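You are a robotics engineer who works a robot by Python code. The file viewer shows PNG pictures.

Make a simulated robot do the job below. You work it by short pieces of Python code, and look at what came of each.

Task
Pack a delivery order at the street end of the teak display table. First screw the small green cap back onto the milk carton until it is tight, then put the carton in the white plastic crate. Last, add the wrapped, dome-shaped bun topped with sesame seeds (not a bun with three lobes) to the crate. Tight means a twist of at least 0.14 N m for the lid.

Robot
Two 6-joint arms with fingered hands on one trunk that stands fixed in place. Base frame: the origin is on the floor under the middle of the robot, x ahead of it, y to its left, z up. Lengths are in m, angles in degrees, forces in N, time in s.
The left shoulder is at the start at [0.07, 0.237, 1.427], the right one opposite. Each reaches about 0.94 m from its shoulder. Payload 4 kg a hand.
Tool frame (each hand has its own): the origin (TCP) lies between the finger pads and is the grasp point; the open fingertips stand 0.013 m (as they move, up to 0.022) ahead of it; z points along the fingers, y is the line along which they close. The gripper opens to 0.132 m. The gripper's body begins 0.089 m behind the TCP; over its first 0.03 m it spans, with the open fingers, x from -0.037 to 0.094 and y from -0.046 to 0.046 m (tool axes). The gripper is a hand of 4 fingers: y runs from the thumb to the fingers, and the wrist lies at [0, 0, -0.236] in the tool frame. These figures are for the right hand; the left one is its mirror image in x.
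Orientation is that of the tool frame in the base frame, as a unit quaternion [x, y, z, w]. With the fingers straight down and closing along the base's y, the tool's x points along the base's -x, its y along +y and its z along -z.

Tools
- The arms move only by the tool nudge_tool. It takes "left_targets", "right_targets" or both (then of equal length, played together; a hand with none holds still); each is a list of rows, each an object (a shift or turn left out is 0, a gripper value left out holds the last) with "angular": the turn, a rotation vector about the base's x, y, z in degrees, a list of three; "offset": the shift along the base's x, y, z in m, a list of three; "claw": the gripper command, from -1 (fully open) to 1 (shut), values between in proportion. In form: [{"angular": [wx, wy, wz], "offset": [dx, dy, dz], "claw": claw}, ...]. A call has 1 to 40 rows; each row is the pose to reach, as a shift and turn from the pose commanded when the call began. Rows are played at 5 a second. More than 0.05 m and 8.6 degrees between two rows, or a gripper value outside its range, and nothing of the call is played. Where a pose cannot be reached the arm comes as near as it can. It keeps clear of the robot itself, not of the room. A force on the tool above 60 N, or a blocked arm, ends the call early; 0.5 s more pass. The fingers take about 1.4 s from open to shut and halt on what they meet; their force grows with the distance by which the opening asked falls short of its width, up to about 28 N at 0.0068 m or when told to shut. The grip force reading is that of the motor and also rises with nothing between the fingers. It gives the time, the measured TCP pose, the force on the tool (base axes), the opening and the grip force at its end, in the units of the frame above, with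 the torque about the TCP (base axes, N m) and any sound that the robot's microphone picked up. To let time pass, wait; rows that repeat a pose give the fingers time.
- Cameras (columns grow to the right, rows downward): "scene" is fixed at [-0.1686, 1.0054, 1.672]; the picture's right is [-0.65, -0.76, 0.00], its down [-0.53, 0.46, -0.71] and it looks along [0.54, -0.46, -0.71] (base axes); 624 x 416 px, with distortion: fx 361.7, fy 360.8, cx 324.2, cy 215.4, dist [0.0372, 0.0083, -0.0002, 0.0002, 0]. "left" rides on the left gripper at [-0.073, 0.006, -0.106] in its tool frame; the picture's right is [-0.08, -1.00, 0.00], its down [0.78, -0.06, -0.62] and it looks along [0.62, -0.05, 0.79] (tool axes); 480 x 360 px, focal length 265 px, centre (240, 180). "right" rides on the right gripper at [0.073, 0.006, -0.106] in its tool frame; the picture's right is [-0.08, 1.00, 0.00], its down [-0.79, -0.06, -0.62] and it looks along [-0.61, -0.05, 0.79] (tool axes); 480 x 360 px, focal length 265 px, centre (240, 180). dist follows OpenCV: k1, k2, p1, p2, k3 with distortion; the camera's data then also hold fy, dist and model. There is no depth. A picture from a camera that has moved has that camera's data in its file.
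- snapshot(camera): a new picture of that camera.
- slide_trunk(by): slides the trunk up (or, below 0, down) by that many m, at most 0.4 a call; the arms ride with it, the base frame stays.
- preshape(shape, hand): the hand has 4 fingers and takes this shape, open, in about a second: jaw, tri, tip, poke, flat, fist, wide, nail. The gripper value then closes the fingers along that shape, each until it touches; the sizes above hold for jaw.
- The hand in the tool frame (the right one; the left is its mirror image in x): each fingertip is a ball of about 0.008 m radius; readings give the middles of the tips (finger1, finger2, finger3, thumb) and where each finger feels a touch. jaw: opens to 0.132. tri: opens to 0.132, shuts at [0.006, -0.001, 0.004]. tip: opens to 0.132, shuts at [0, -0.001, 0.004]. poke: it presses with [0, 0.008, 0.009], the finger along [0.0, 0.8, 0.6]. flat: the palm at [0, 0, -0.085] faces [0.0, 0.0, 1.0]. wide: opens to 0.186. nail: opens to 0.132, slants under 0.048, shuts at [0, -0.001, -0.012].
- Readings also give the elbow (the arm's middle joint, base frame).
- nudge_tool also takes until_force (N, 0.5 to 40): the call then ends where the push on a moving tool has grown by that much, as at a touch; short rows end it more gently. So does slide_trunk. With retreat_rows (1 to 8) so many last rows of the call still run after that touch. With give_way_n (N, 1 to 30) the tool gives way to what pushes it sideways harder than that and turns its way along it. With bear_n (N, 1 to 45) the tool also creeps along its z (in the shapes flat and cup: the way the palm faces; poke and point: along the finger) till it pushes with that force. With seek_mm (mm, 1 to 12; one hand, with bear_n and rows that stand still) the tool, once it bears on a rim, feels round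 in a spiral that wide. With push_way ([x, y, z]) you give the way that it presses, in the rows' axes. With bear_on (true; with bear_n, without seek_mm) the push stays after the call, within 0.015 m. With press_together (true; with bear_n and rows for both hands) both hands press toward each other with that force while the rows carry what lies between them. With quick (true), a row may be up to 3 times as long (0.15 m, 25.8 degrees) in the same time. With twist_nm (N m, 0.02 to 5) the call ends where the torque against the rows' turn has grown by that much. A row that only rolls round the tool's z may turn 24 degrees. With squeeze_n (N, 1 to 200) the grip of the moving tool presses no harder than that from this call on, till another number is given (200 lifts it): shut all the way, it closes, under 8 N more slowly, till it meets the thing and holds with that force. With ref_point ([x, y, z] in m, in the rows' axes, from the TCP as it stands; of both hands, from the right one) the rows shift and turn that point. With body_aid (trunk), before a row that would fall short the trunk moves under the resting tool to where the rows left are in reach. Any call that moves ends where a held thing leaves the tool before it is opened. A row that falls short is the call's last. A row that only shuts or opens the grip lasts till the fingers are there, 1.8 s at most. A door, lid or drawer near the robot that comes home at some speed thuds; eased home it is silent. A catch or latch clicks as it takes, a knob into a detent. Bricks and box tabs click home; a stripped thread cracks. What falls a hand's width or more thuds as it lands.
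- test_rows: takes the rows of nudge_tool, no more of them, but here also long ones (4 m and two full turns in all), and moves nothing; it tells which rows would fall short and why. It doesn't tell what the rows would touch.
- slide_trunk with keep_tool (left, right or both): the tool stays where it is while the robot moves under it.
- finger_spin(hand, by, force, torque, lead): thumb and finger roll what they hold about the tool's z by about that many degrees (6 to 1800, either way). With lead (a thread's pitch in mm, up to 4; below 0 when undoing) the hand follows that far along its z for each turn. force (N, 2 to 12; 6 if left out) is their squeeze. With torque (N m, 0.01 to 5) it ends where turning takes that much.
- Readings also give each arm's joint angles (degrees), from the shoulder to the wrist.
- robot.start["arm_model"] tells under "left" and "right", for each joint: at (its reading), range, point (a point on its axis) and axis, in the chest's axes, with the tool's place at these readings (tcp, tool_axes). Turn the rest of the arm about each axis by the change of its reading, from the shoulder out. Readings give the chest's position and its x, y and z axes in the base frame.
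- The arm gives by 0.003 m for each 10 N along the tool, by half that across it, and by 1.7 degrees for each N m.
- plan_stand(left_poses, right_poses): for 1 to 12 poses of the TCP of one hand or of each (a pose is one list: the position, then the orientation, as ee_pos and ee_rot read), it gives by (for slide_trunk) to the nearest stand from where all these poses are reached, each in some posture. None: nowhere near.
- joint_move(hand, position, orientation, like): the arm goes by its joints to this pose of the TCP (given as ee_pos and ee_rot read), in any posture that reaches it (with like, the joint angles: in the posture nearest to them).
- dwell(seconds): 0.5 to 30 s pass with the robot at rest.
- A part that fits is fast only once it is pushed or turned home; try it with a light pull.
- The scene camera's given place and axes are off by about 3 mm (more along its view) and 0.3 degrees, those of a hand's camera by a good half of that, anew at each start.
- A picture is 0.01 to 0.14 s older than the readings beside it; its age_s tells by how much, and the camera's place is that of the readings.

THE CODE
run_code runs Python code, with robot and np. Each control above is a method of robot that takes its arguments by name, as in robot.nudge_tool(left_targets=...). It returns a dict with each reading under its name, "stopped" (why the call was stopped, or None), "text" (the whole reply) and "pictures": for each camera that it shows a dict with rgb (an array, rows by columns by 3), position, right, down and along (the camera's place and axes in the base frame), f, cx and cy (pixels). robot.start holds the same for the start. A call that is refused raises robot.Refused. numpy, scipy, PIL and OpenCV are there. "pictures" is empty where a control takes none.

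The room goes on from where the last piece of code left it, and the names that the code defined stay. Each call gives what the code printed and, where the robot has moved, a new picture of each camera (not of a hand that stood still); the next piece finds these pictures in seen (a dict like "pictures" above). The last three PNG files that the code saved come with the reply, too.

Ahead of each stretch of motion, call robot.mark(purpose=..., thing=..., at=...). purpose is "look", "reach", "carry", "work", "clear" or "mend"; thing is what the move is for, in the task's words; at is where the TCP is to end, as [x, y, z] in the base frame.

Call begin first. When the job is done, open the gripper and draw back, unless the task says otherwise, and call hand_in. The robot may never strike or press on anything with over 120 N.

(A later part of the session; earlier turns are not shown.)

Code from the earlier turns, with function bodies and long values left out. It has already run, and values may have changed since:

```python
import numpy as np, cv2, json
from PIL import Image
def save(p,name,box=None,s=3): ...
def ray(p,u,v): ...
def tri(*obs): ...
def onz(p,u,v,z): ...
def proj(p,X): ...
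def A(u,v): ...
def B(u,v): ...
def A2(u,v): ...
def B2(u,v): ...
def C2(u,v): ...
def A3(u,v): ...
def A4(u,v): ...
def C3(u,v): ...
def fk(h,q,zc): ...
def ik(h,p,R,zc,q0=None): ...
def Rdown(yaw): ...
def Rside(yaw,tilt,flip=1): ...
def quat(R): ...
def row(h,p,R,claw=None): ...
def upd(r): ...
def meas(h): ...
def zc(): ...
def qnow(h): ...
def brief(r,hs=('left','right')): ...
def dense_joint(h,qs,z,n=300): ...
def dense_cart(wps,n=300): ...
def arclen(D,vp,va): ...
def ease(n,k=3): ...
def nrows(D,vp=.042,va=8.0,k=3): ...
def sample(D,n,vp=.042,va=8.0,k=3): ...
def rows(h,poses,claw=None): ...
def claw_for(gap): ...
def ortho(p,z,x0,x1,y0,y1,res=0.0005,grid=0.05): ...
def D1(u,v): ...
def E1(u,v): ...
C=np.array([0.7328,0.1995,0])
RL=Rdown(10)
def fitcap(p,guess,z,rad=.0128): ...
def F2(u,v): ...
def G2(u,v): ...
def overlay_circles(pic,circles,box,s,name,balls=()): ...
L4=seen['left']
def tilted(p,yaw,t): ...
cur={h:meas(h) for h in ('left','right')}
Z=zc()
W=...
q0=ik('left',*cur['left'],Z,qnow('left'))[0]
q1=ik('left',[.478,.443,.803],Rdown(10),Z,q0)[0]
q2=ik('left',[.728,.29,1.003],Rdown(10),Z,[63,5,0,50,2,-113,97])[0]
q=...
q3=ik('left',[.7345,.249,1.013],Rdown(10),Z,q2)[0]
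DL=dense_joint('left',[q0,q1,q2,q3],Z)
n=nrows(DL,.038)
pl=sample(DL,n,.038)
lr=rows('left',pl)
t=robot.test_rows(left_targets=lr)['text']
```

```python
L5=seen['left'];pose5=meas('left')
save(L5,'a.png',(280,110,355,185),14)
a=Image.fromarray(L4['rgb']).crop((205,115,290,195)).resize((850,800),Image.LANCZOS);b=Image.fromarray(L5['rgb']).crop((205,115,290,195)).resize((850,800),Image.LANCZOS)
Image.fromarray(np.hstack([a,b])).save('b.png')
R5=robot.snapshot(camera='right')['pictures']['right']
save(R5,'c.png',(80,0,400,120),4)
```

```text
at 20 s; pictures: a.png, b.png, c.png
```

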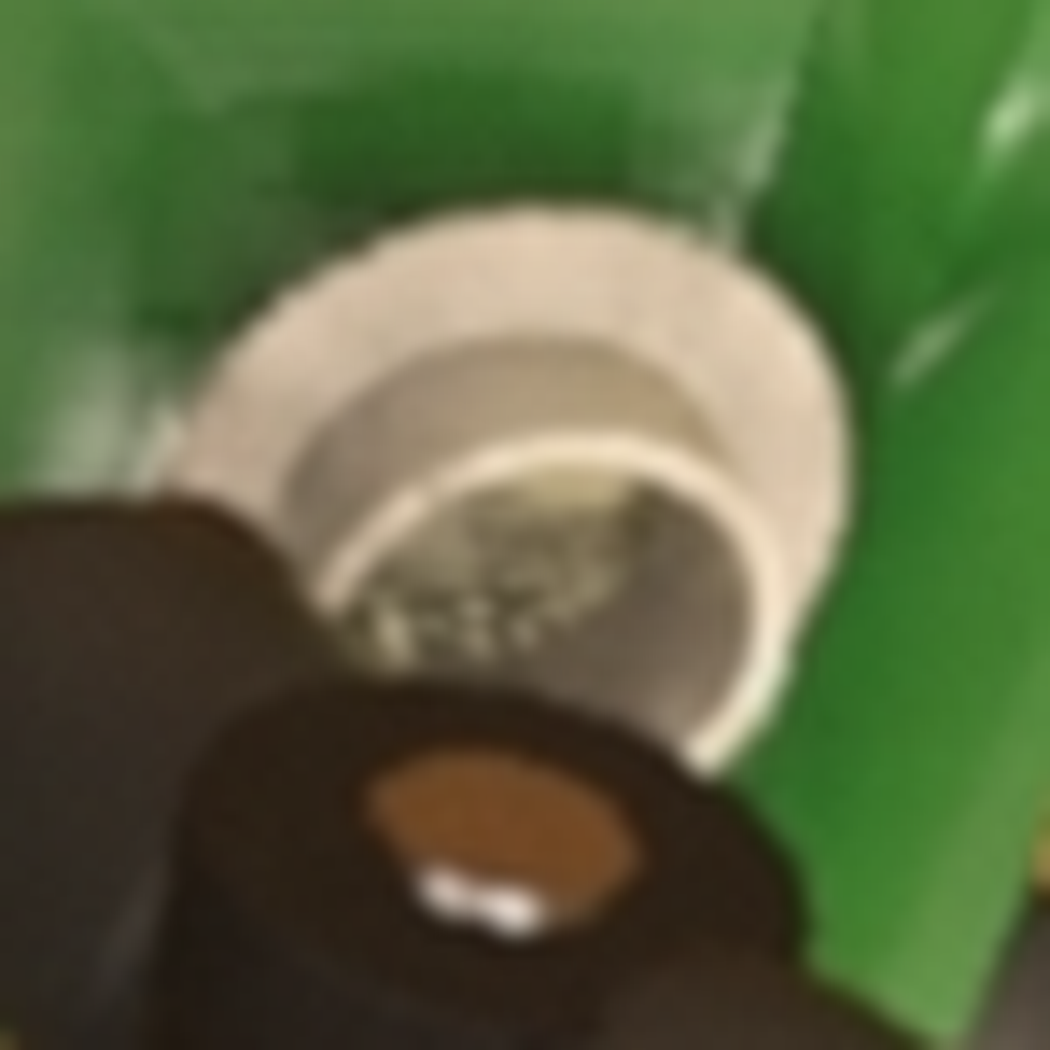

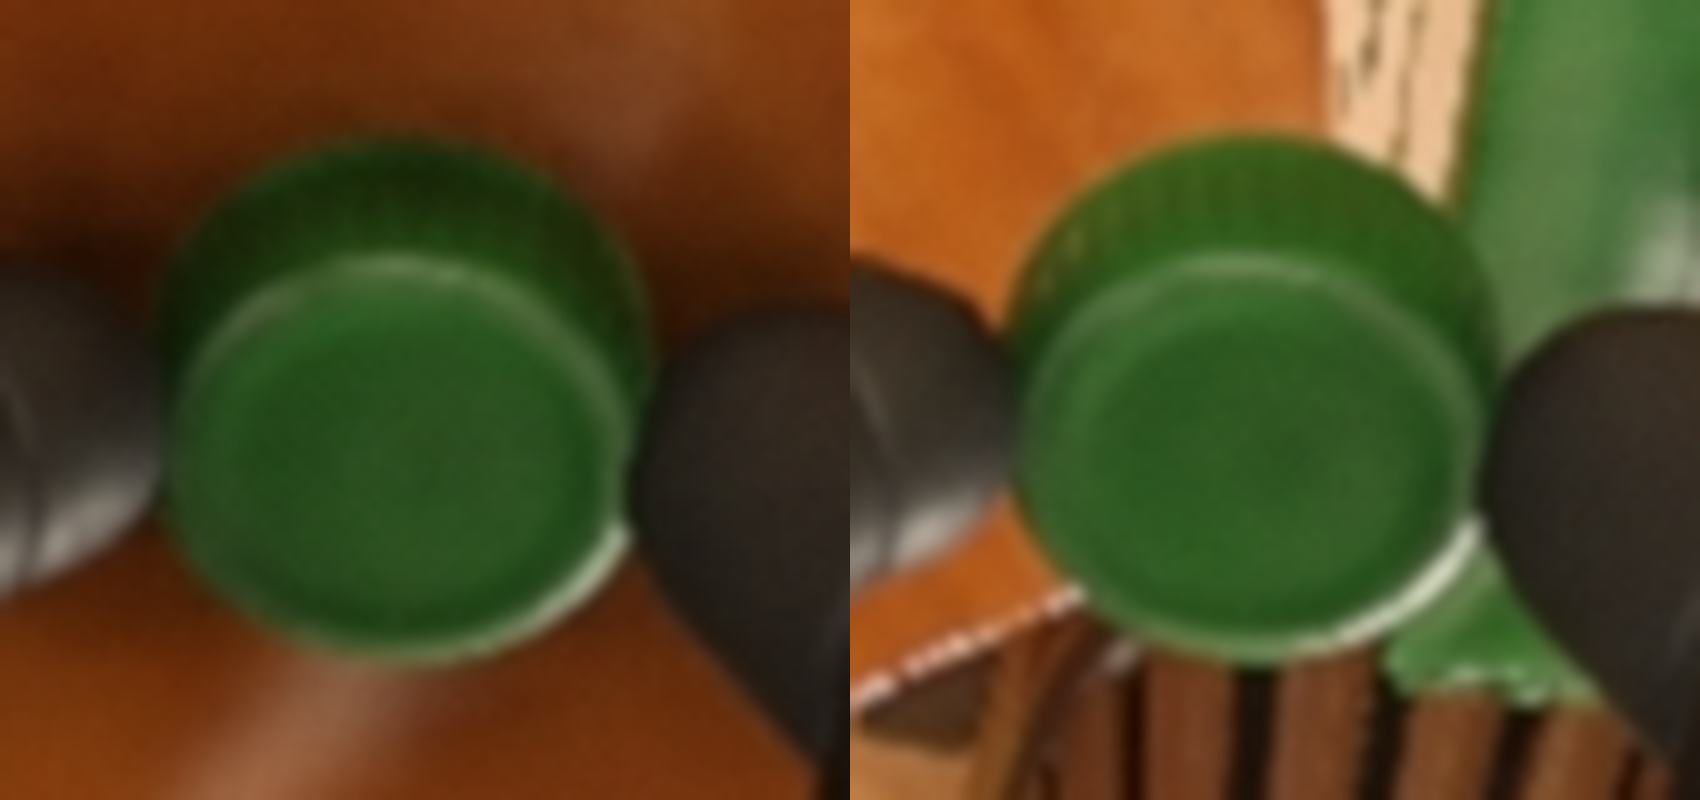

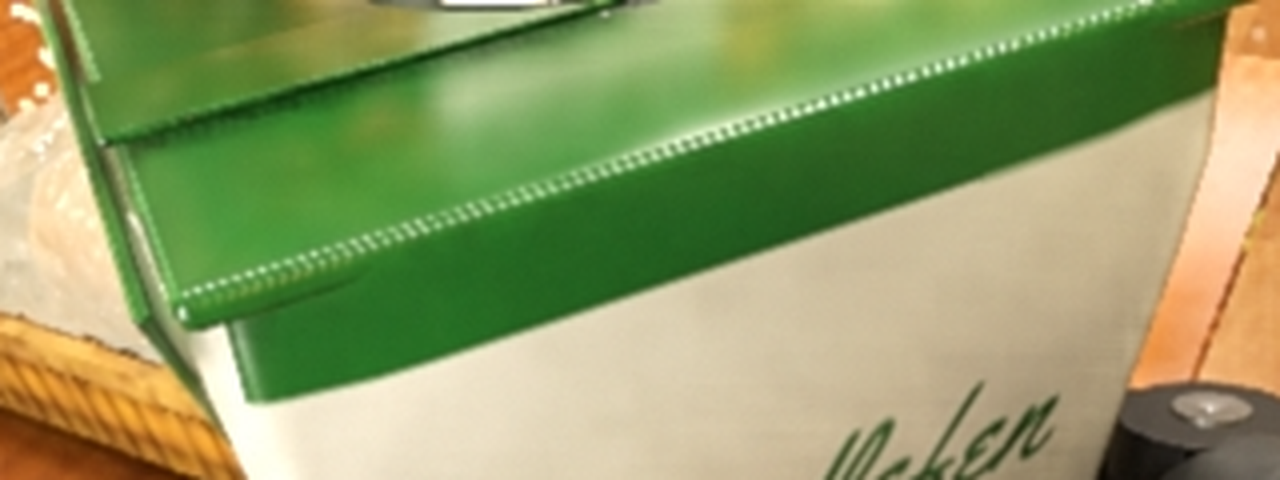

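```python
def circfit(P):
    P=np.array(P)[:,:2];A_=np.c_[2*P,np.ones(len(P))];s=np.linalg.lstsq(A_,(P**2).sum(1),rcond=None)[0]
    c=s[:2];rad=np.sqrt(s[2]+c@c);return c,round(float(rad),5),round(float(np.std(np.linalg.norm(P-c,axis=1))),5)
def H5(u,v): return (L5,280+u/14-.5,110+v/14-.5)
rim=[(330,598),(370,540),(420,500),(500,460),(580,448),(660,458),(720,492),(760,550),(772,620),(760,690),(715,755)]
foot=[(280,500),(320,430),(400,362),(520,335),(620,345),(700,405),(735,470)]
fl=[(170,460),(230,355),(330,272),(450,215),(560,203),(680,225),(780,290),(840,385),(852,470),(835,560)]
rim0=[(500,450),(525,365),(580,315),(635,300),(705,325),(745,390),(745,460),(700,540),(610,582),(540,550)]
fl0=[(408,440),(440,305),(520,222),(625,187),(730,220),(795,320),(806,385),(770,510),(680,600),(585,630),(480,595)]
for z in (.980,.983,.986,.989): print('rim',z,circfit([onz(*H5(*q),z) for q in rim]),circfit([onz(*B2(*q),z) for q in rim0]))
for z in (.972,.975,.978,.981): print('flange',z,circfit([onz(*H5(*q),z) for q in fl]),circfit([onz(*B2(*q),z) for q in fl0]),'foot',circfit([onz(*H5(*q),z) for q in foot]))
p,R=pose5
def I5(u,v): return (L5,205+(u-850)/10-.5,115+v/10-.5)
low=[(1010,320),(1040,250),(1100,185),(1170,145),(1255,130),(1330,140),(1400,175),(1460,230),(1492,300)]
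top=[(1022,455),(1050,350),(1130,282),(1245,255),(1360,285),(1450,360),(1480,450),(1440,570),(1350,640),(1255,660),(1140,632),(1055,555)]
for n_,pts,dz_ in (('low',low,.0142),('top',top,.003)):
    c,rad,e=circfit([onz(*I5(*q),p[2]-dz_) for q in pts]);print(n_,c,rad,e,'tool',R.T@(np.r_[c,p[2]-dz_]-p))
```

```text
rim 0.98 (array([0.7306, 0.1958]), 0.01052, 0.00013) (array([0.7298, 0.1982]), 0.01013, 0.00014)
rim 0.983 (array([0.7322, 0.1973]), 0.0103, 0.00013) (array([0.7304, 0.1988]), 0.01, 0.00014)
rim 0.986 (array([0.7338, 0.1988]), 0.01008, 0.00013) (array([0.7309, 0.1994]), 0.00988, 0.00014)
rim 0.989 (array([0.7354, 0.2003]), 0.00986, 0.00012) (array([0.7314, 0.1999]), 0.00975, 0.00014)
flange 0.972 (array([0.7325, 0.1969]), 0.01621, 0.00013) (array([0.7302, 0.1986]), 0.01646, 9e-05) foot (array([0.7317, 0.1965]), 0.01084, 0.00014)
flange 0.975 (array([0.734 , 0.1983]), 0.01589, 0.00012) (array([0.7307, 0.1992]), 0.01626, 9e-05) foot (array([0.7332, 0.1979]), 0.01062, 0.00014)
flange 0.978 (array([0.7354, 0.1997]), 0.01556, 0.00012) (array([0.7312, 0.1997]), 0.01605, 9e-05) foot (array([0.7347, 0.1993]), 0.0104, 0.00013)
flange 0.981 (array([0.7369, 0.2011]), 0.01524, 0.00012) (array([0.7317, 0.2003]), 0.01585, 9e-05) foot (array([0.7362, 0.2007]), 0.01019, 0.00013)
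low [0.7354 0.2458] 0.01298 0.00012 tool [ 0.0007 -0.0022  0.0142]
top [0.7354 0.2461] 0.01186 0.0003 tool [ 0.0007 -0.0018  0.003 ]
at 20 s; pictures: none, as the robot has not moved
```

```python
capT=np.array([.0007,-.002,.0142])
cur={h:meas(h) for h in ('left','right')}
NK=np.array([.7333,.1985,.986])
tg=NK-RL@capT
print(tg)
p0=cur['left'][0]
pts=[p0+(tg-p0)*[f,f,0]+[0,0,dz_] for f,dz_ in ((.2,0),(.55,-.0005),(.88,-.001),(1,-.004),(1,-.0072))]
lr=rows('left',[(q_,RL) for q_ in pts])
robot.mark(purpose='carry',thing='small green cap',at=tg.round(4).tolist())
r=upd(robot.nudge_tool(left_targets=lr));brief(r,('left',))
L6=robot.snapshot(camera='left')['pictures']['left'];pose6=meas('left')
save(L6,'a.png',(200,100,295,190),12)
```

```text
[0.7336 0.2006 1.0002]
clock: 21.2
left_ee_pos: [0.7321, 0.2014, 1.007]
left_ee_rot: [-0.089, 0.996, -0.001, -0.003]
left_force: [0.9, 1.1, 0.4]
left_torque: [-0.02, 0.01, -0.03]
left_finger_gap: 0.0215
left_grip_force: 4.0
left_shape: tip
left_fingertips: [[-0.0229, 0.0868, -0.0011], [0.0007, 0.0189, 0.005], [0.0243, 0.0859, -0.0011], [-0.0004, -0.0213, 0.0037]]
left_touch: [-, [0.0006, 0.0131, 0.0051], -, [0.0007, -0.0141, 0.0035]]
left_joint angles: [65.3, -3.3, 0.0, 48.1, -1.4, -113.8, 102.6]
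left joints allow a turn about the tool's z of: [270.0, -70.0]
chest position: [0.0004, 0.001, 1.2565]
stopped: None
at 21 s; pictures: scene, left, a.png
```

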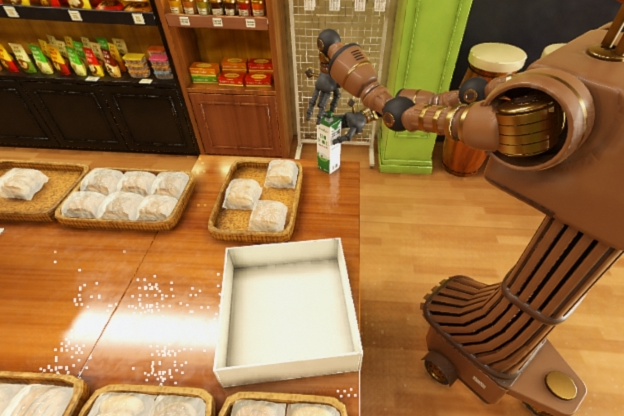

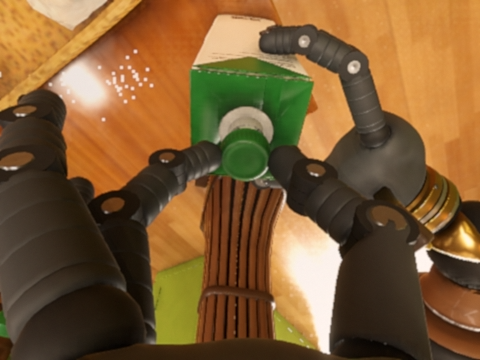

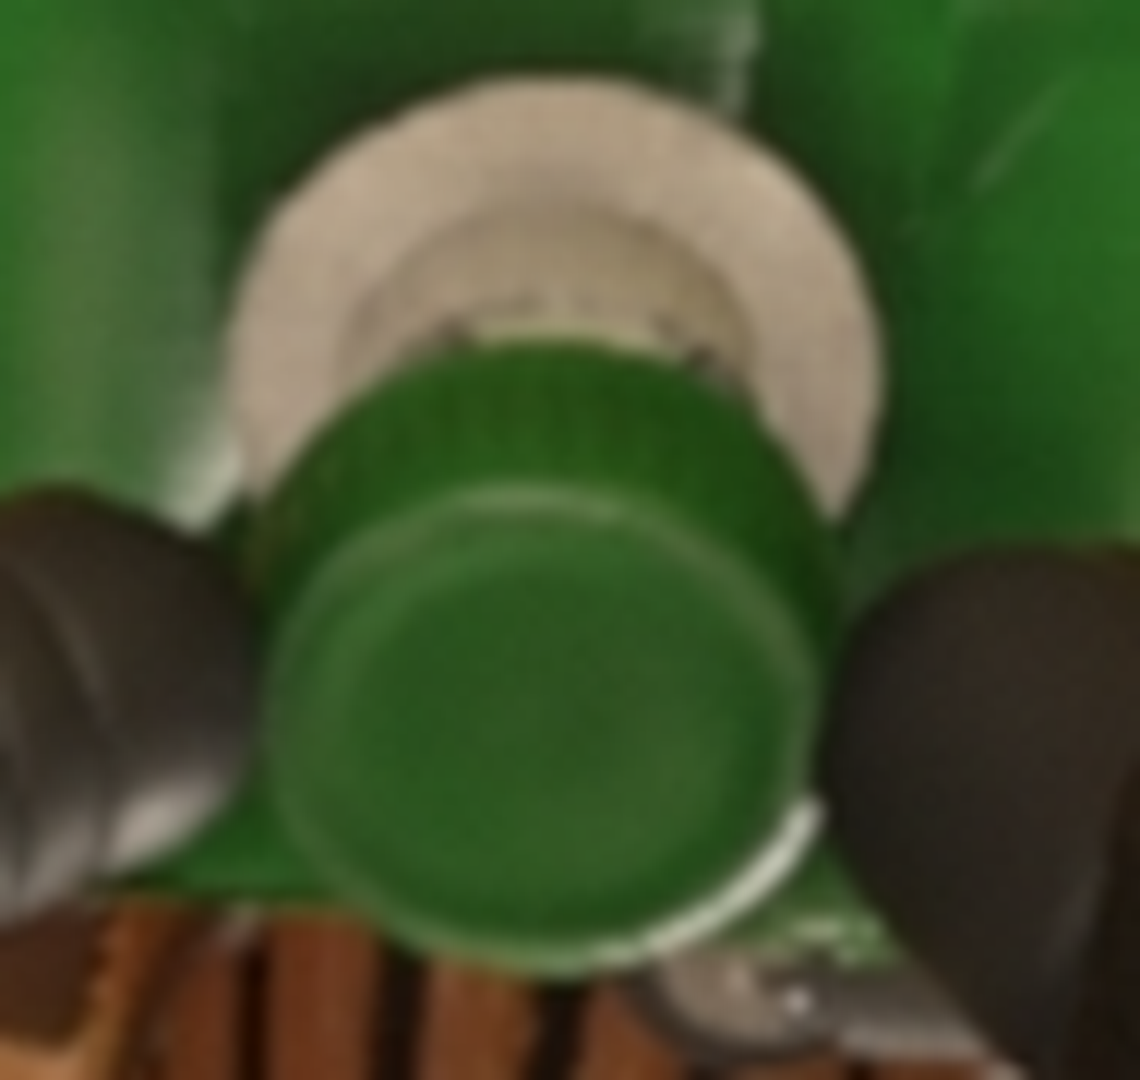

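```python
def J6(u,v): return (L6,200+u/12-.5,100+v/12-.5)
fl6=[(238,450),(226,370),(245,270),(300,185),(390,118),(480,80),(560,73),(660,92),(760,150),(835,235),(878,320),(886,390),(865,480)]
foot6=[(337,370),(360,295),(430,230),(540,197),(650,218),(725,280),(757,350)]
p,R=pose6
for z in (.969,.972,.975,.978,.981): print('flange',z,circfit([onz(*J6(*q),z) for q in fl6]),circfit([onz(*H5(*q),z) for q in fl]),circfit([onz(*B2(*q),z) for q in fl0]),'foot',circfit([onz(*J6(*q),z) for q in foot6]))
print('cap centre',p+R@capT,'axis',R[:,2])
# carton top corners
save(L6,'a.png',(180,0,330,190),6)
save(L5,'b.png',(245,20,395,200),6)
```

```text
flange 0.969 (array([0.7305, 0.1989]), 0.0166, 0.00023) (array([0.731 , 0.1955]), 0.01653, 0.00013) (array([0.7297, 0.1981]), 0.01666, 9e-05) foot (array([0.7303, 0.1991]), 0.01074, 5e-05)
flange 0.972 (array([0.7321, 0.1994]), 0.01625, 0.00023) (array([0.7325, 0.1969]), 0.01621, 0.00013) (array([0.7302, 0.1986]), 0.01646, 9e-05) foot (array([0.7319, 0.1996]), 0.01051, 5e-05)
flange 0.975 (array([0.7336, 0.1998]), 0.01591, 0.00022) (array([0.734 , 0.1983]), 0.01589, 0.00012) (array([0.7307, 0.1992]), 0.01626, 9e-05) foot (array([0.7334, 0.2001]), 0.01029, 5e-05)
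flange 0.978 (array([0.7351, 0.2003]), 0.01556, 0.00022) (array([0.7354, 0.1997]), 0.01556, 0.00012) (array([0.7312, 0.1997]), 0.01605, 9e-05) foot (array([0.7349, 0.2005]), 0.01007, 5e-05)
flange 0.981 (array([0.7367, 0.2008]), 0.01521, 0.00021) (array([0.7369, 0.2011]), 0.01524, 0.00012) (array([0.7317, 0.2003]), 0.01585, 9e-05) foot (array([0.7365, 0.201 ]), 0.00984, 4e-05)
cap centre [0.7317 0.1993 0.9928] axis [-0.0058 -0.0025 -1.    ]
at 21 s; pictures: a.png, b.png
```

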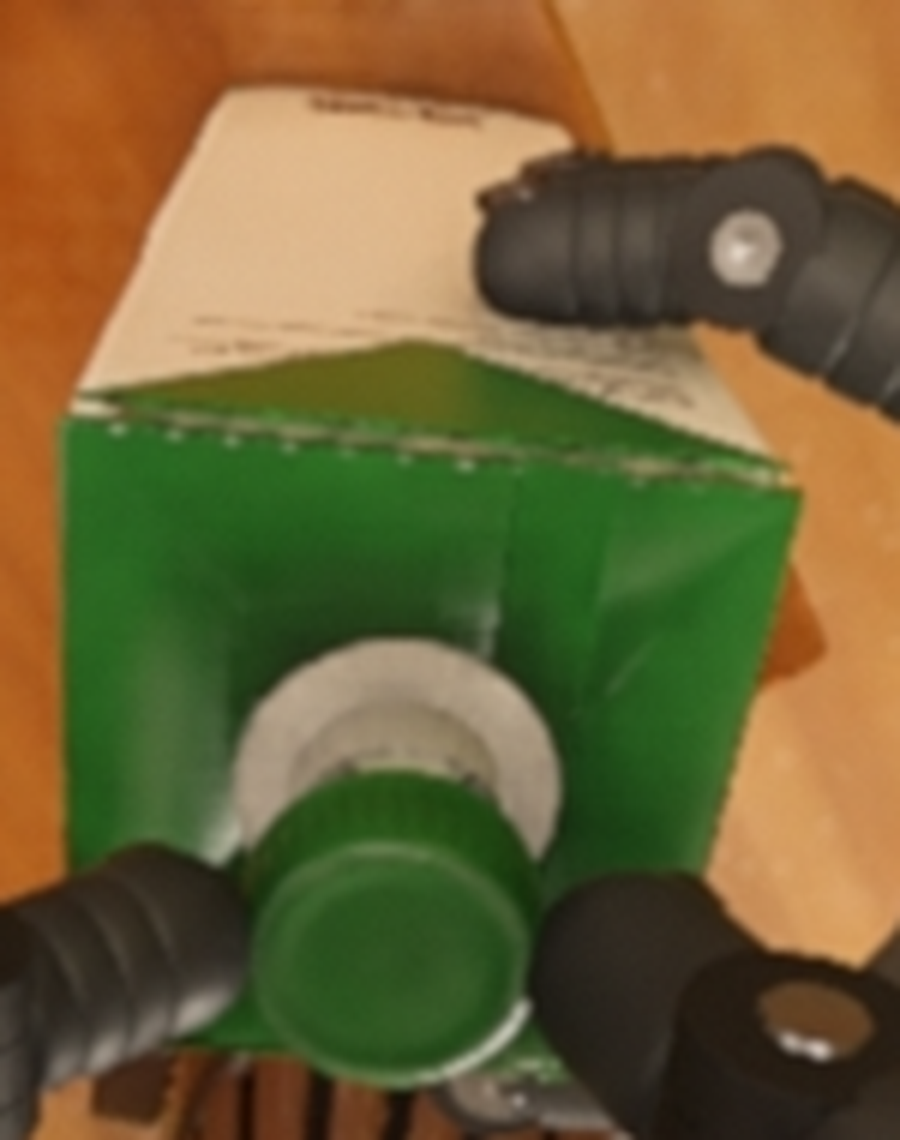

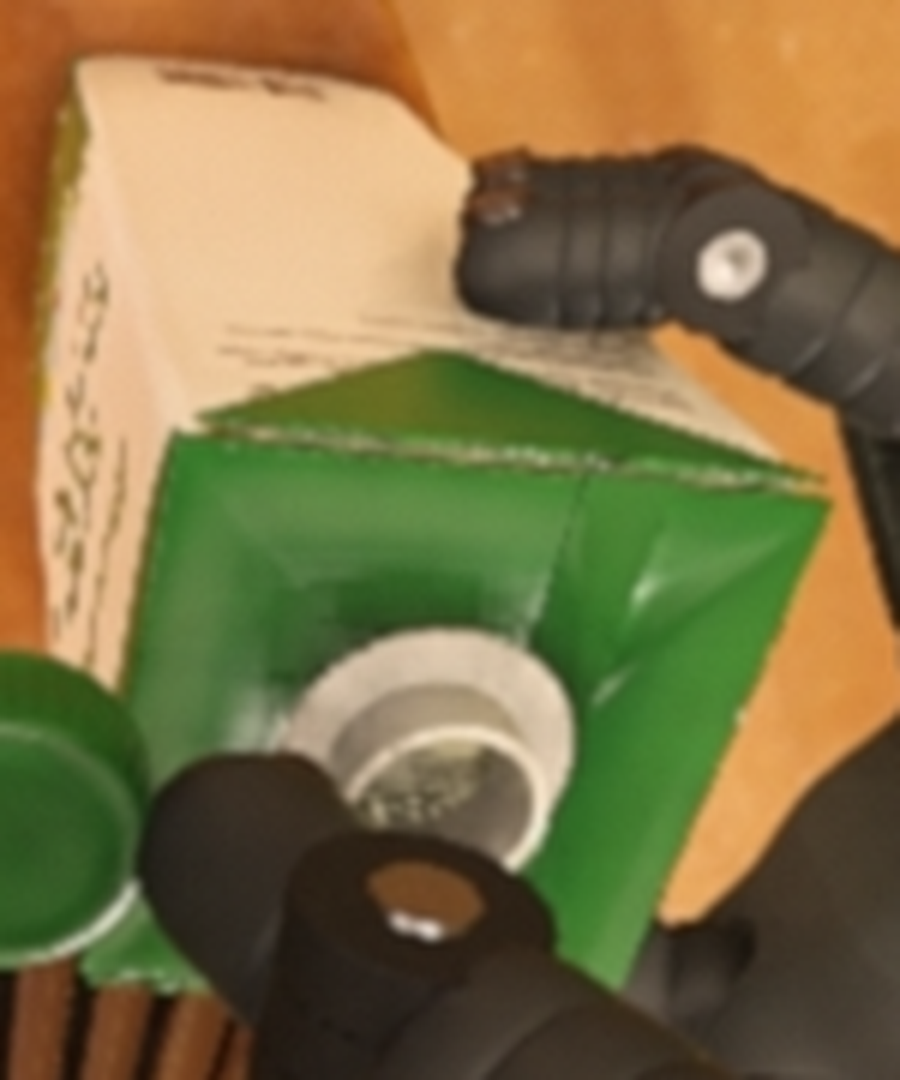

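```python
robot.mark(purpose='carry',thing='small green cap',at=[0.734,0.202,0.995])
lr=[{'offset':[.002,.0005,-z],'angular':[0,-.4,0]} for z in (.002,.004,.006,.0075,.009,.0105,.012,.0135,.015)]
r=upd(robot.nudge_tool(left_targets=lr,until_force=2.5));brief(r)
L7=robot.snapshot(camera='left')['pictures']['left'];pose7=meas('left')
save(L7,'a.png',(200,100,295,190),12)
```

```text
clock: 23.4
left_ee_pos: [0.7362, 0.202, 0.9957]
left_ee_rot: [-0.088, 0.996, -0.004, -0.001]
left_force: [-0.7, -0.1, 0.3]
left_torque: [0.01, -0.03, -0.04]
left_finger_gap: 0.0228
left_grip_force: 5.7
left_shape: tip
left_fingertips: [[-0.0226, 0.0819, 0.0024], [0.0007, 0.0189, 0.005], [0.0226, 0.0816, 0.0017], [-0.0004, -0.0213, 0.0037]]
left_touch: [-, [0.0011, 0.0129, 0.005], -, [0.0012, -0.0137, 0.0043]]
left_joint angles: [64.8, -3.0, 0.0, 47.1, -0.9, -111.9, 102.5]
right_ee_pos: [0.7325, 0.1918, 0.8998]
right_ee_rot: [0.633, 0.487, 0.478, -0.365]
right_force: [-1.8, 1.4, 0.9]
right_torque: [-0.08, -0.05, 0.02]
right_finger_gap: 0.0683
right_grip_force: 17.7
right_shape: jaw
right_fingertips: [[0.0227, 0.0397, 0.0058], [0.0, 0.0419, 0.0049], [-0.0223, 0.0406, 0.0056], [-0.0004, -0.0446, 0.0039]]
right_touch: [[0.0218, 0.0338, 0.0025], [-0.0006, 0.0363, 0.003], [-0.0219, 0.0357, 0.008], [0.0011, -0.0392, 0.0063]]
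right_joint angles: [57.4, -17.5, 0.0, 13.3, 73.0, -54.6, -10.9]
left joints allow a turn about the tool's z of: [270.0, -70.0]
chest position: [0.0003, 0.0009, 1.2565]
stopped in row 9 (left hand): the force on the tool changed by as much as was asked; the commanded pose now lies on the row's line, as far along as the tool got
stopped: stopped in row 9 (left hand): the force on the tool changed by as much as was asked; the commanded pose now lies on the row's line, as far along as the tool got
at 23 s; pictures: scene, left, a.png
```

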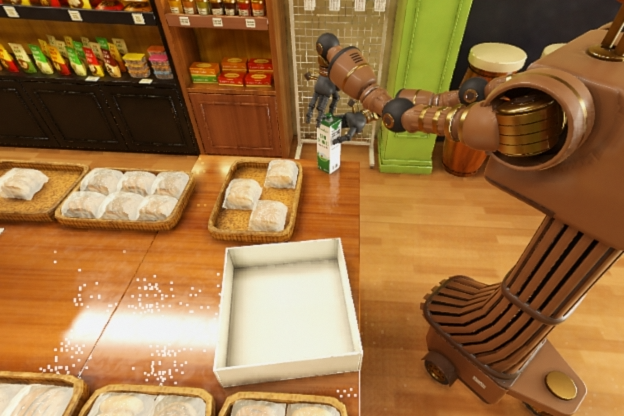

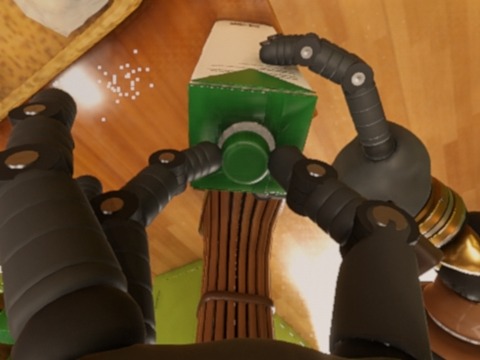

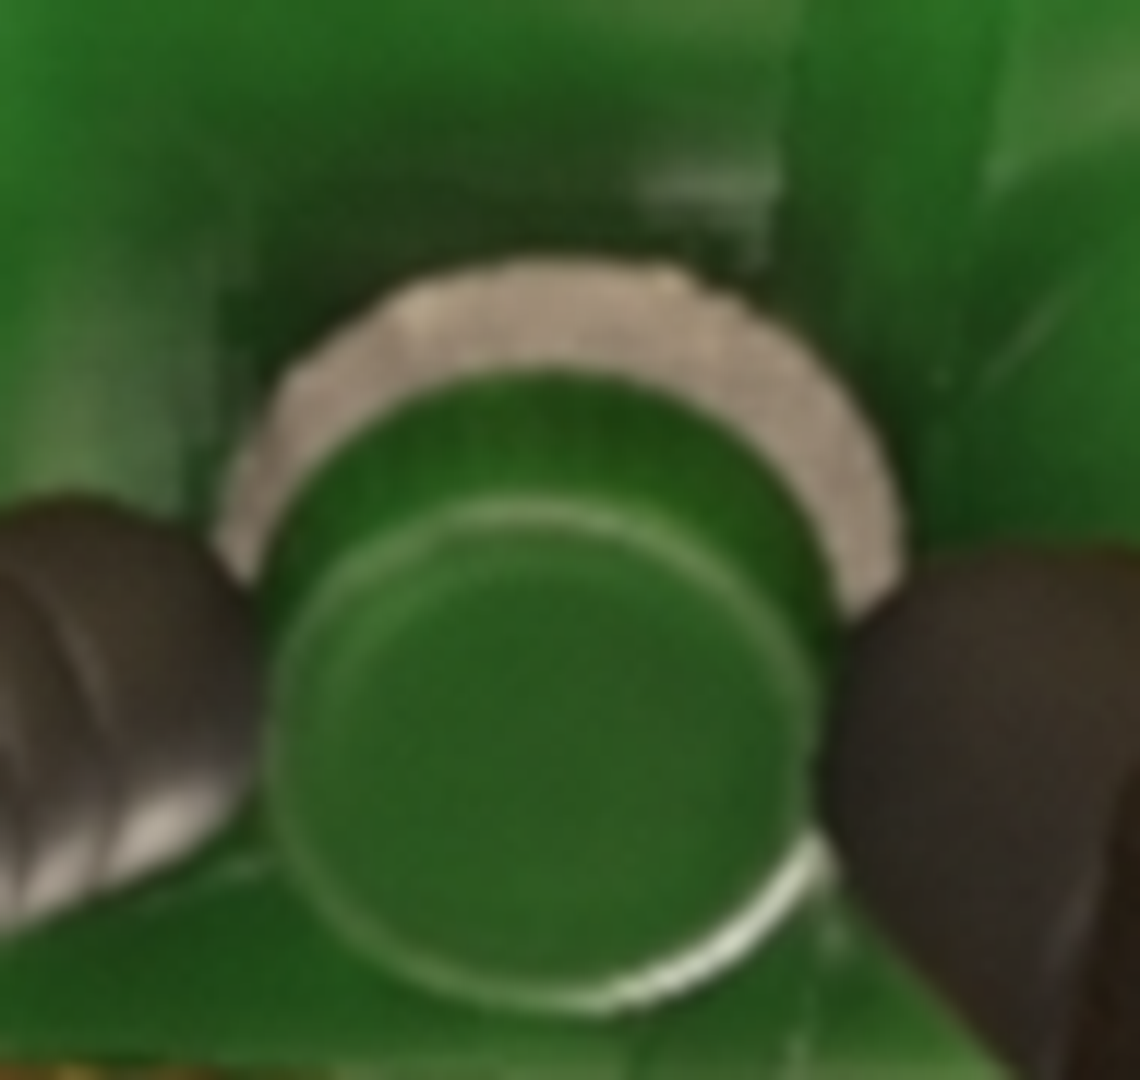

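```python
def J7(u,v): return (L7,200+u/12-.5,100+v/12-.5)
fl7=[(213,540),(235,460),(285,375),(380,298),(470,265),(570,255),(670,270),(770,320),(845,395),(895,490),(905,560)]
low7=[(252,590),(280,510),(350,435),(440,385),(545,368),(650,385),(740,440),(805,520),(840,605)]
top7=[(268,760),(290,650),(360,560),(450,512),(540,497),(640,515),(740,580),(805,680),(818,850),(750,940),(660,995),(570,1012),(450,990),(350,930),(290,850)]
top6=[(266,730),(295,620),(360,545),(450,498),(535,485),(640,500),(740,565),(805,660),(820,810),(750,905),(660,955),(550,975),(440,955),(340,890),(285,810)]
low6=[(250,530),(300,450),(380,378),(470,345),(550,338),(640,350),(730,400),(800,475),(838,560)]
p,R=pose7
for z in (.972,.974,.976,.978): print('flange',z,circfit([onz(*J7(*q),z) for q in fl7]))
for z in (.978,.980,.982,.984): print('cap low',z,circfit([onz(*J7(*q),z) for q in low7]),'top',circfit([onz(*J7(*q),z+.0112) for q in top7]))
p6=pose6[0]
print('before',circfit([onz(*J6(*q),p6[2]-.0142) for q in low6]),circfit([onz(*J6(*q),p6[2]-.003) for q in top6]))
print(p,R[:,2])
a=np.array(Image.fromarray(L6['rgb']).crop((205,115,290,195)).resize((850,800),Image.LANCZOS));b=np.array(Image.fromarray(L7['rgb']).crop((205,115,290,195)).resize((850,800),Image.LANCZOS))
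im=np.clip(np.hstack([a,b]).astype(float)*1.8,0,255).astype('uint8')
for y in range(100,800,50): im[y,::4]=255
Image.fromarray(im).save('a.png')
sc7=seen['scene'];save(sc7,'b.png',(305,90,355,140),18)
```

```text
flange 0.972 (array([0.7317, 0.1996]), 0.01633, 0.00012)
flange 0.974 (array([0.7329, 0.1999]), 0.01607, 0.00012)
flange 0.976 (array([0.7341, 0.2003]), 0.01582, 0.00012)
flange 0.978 (array([0.7352, 0.2007]), 0.01557, 0.00012)
cap low 0.978 (array([0.7319, 0.2005]), 0.01344, 0.00016) top (array([0.7321, 0.2004]), 0.0128, 0.00057)
cap low 0.98 (array([0.7331, 0.2009]), 0.01322, 0.00016) top (array([0.7334, 0.2008]), 0.01257, 0.00056)
cap low 0.982 (array([0.7343, 0.2013]), 0.01301, 0.00015) top (array([0.7348, 0.2012]), 0.01234, 0.00055)
cap low 0.984 (array([0.7355, 0.2016]), 0.01279, 0.00015) top (array([0.7361, 0.2016]), 0.01212, 0.00054)
before (array([0.7323, 0.2004]), 0.01314, 0.00012) (array([0.7327, 0.2003]), 0.0119, 0.00033)
[0.7362 0.202  0.9957] [-0.0013 -0.0081 -1.    ]
at 23 s; pictures: a.png, b.png
```

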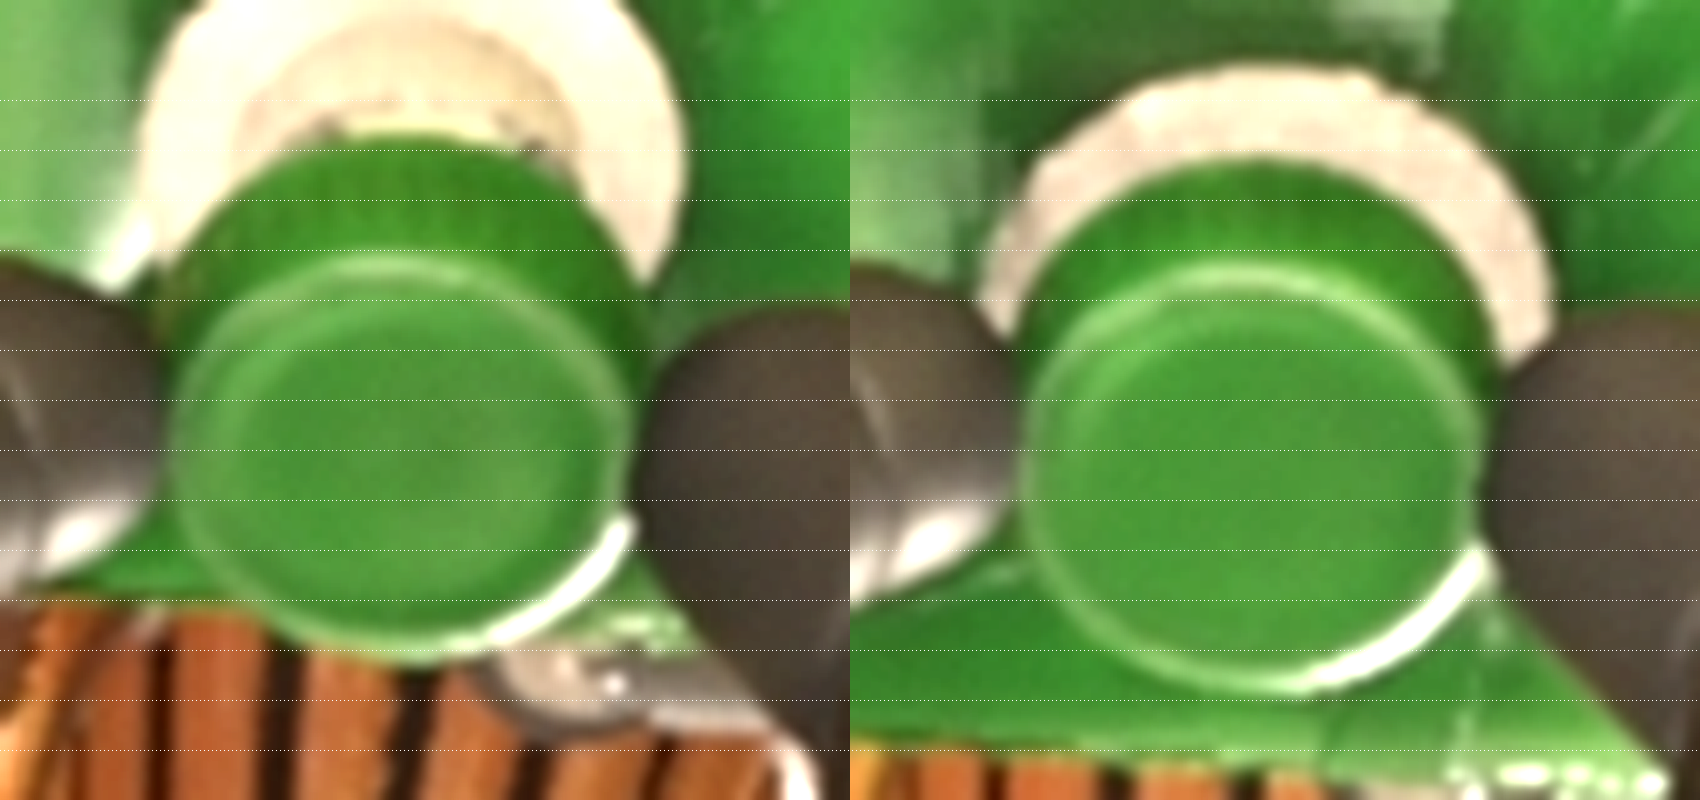

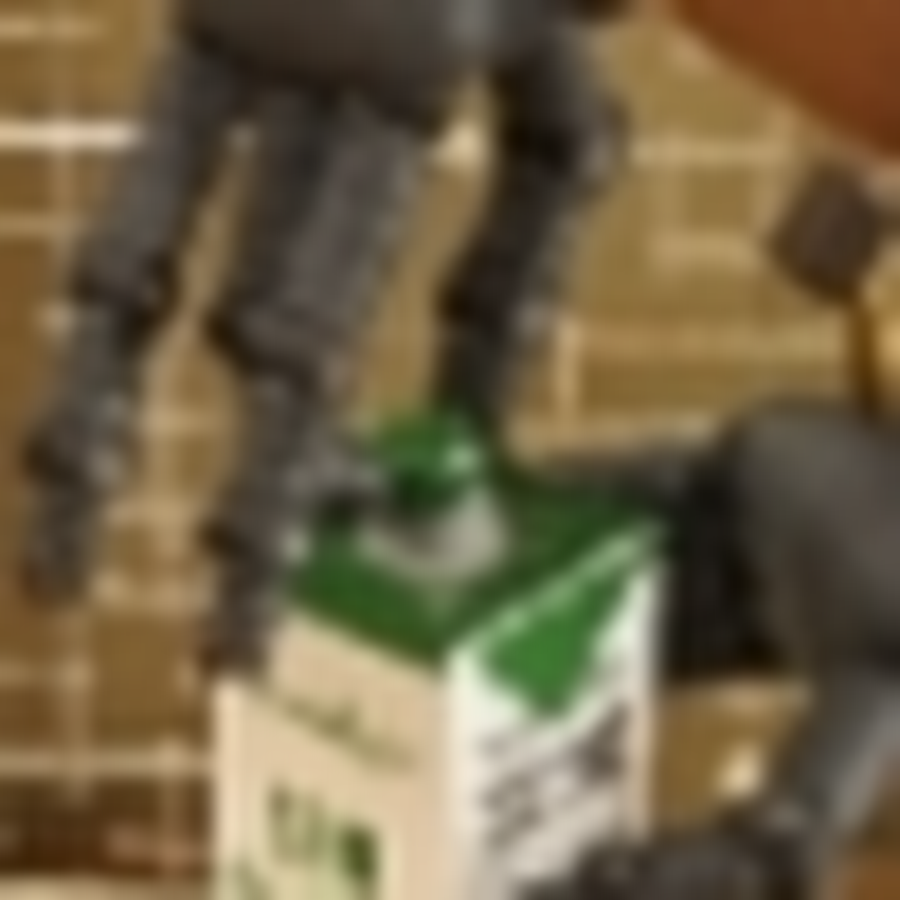

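```python
robot.mark(purpose='carry',thing='small green cap',at=[0.734,0.2006,0.992])
r=upd(robot.nudge_tool(left_targets=[{'offset':[-.0012,-.0007,.0004]},{'offset':[-.0023,-.0014,.0004]}]));brief(r,('left',))
L8=robot.snapshot(camera='left')['pictures']['left'];pose8=meas('left')
def bright(p,name,box=(200,100,295,190),s=12,g=1.7):
    im=np.array(Image.fromarray(p['rgb']).crop(box).resize(((box[2]-box[0])*s,(box[3]-box[1])*s),Image.LANCZOS))
    Image.fromarray(np.clip(im*g,0,255).astype('uint8')).save(name)
bright(L8,'a.png')
```

```text
clock: 24.2
left_ee_pos: [0.7334, 0.1995, 0.9943]
left_ee_rot: [-0.088, 0.996, -0.003, 0.0]
left_force: [-0.5, 0.0, 0.1]
left_torque: [0.01, 0.05, 0.0]
left_finger_gap: 0.0231
left_grip_force: 3.8
left_shape: tip
left_fingertips: [[-0.0237, 0.0854, -0.0011], [0.0007, 0.0189, 0.005], [0.0228, 0.0881, -0.0008], [-0.0004, -0.0213, 0.0037]]
left_touch: [-, [0.0007, 0.0128, 0.0051], -, [0.0009, -0.014, 0.0043]]
left_joint angles: [64.2, -3.3, 0.0, 48.1, -1.1, -112.3, 102.7]
left joints allow a turn about the tool's z of: [270.0, -70.0]
chest position: [0.0005, 0.0009, 1.2565]
stopped: None
at 24 s; pictures: scene, a.png
```

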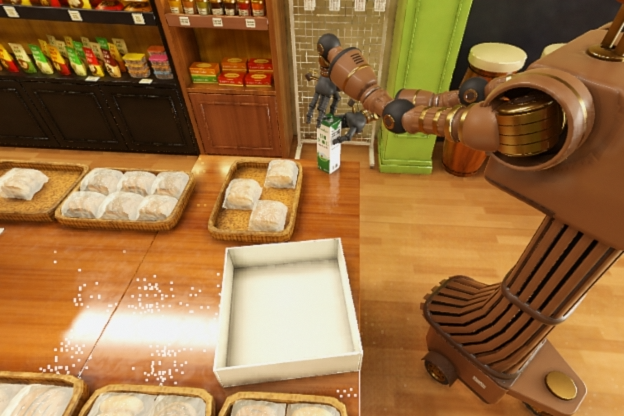

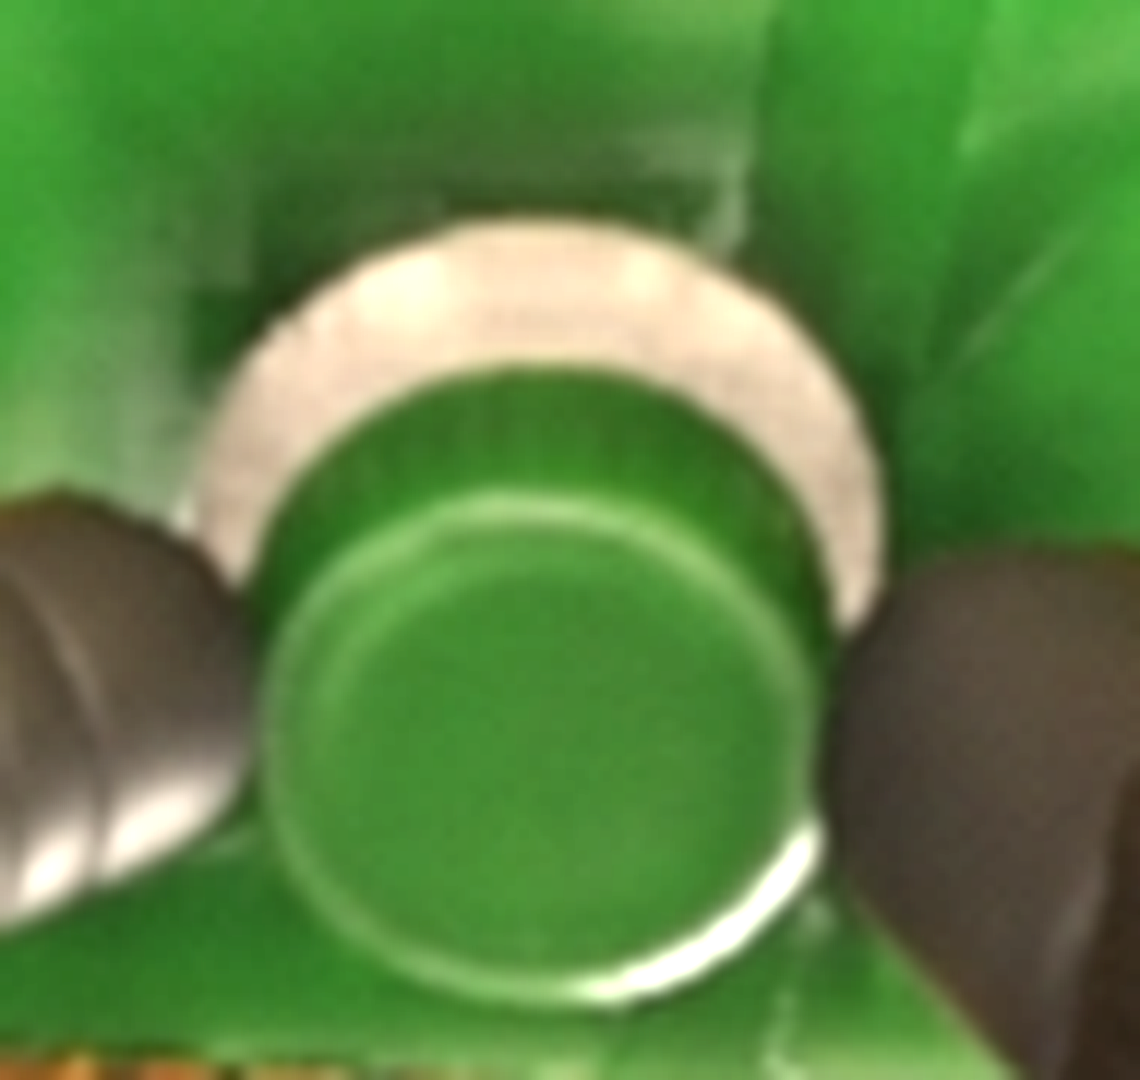

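```python
lr=[{'offset':[0,0,-z]} for z in np.arange(1,11)*.0008]
r=upd(robot.nudge_tool(left_targets=lr,until_force=2.5));brief(r,('left',))
L9=robot.snapshot(camera='left')['pictures']['left'];pose9=meas('left')
bright(L9,'a.png')
sc9=robot.snapshot(camera='scene')['pictures']['scene'];save(sc9,'b.png',(305,90,355,140),18)
```

```text
clock: 26.3
left_ee_pos: [0.7339, 0.2007, 0.9916]
left_ee_rot: [-0.088, 0.996, -0.003, 0.0]
left_force: [0.0, -0.7, 0.9]
left_torque: [0.0, 0.0, 0.02]
left_finger_gap: 0.0235
left_grip_force: 5.2
left_shape: tip
left_fingertips: [[-0.023, 0.0826, 0.0011], [0.0007, 0.0189, 0.005], [0.0228, 0.0864, 0.0003], [-0.0004, -0.0213, 0.0037]]
left_touch: [-, [0.0018, 0.0124, 0.0045], -, [0.0002, -0.0146, 0.0042]]
left_joint angles: [63.8, -3.2, 0.0, 48.4, -1.1, -112.2, 102.6]
left joints allow a turn about the tool's z of: [270.0, -70.0]
chest position: [0.0003, 0.0008, 1.2565]
stopped in row 8 (left hand): the force on the tool changed by as much as was asked; the commanded pose now lies on the row's line, as far along as the tool got
stopped: stopped in row 8 (left hand): the force on the tool changed by as much as was asked; the commanded pose now lies on the row's line, as far along as the tool got
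at 26 s; pictures: scene, a.png, b.png
```

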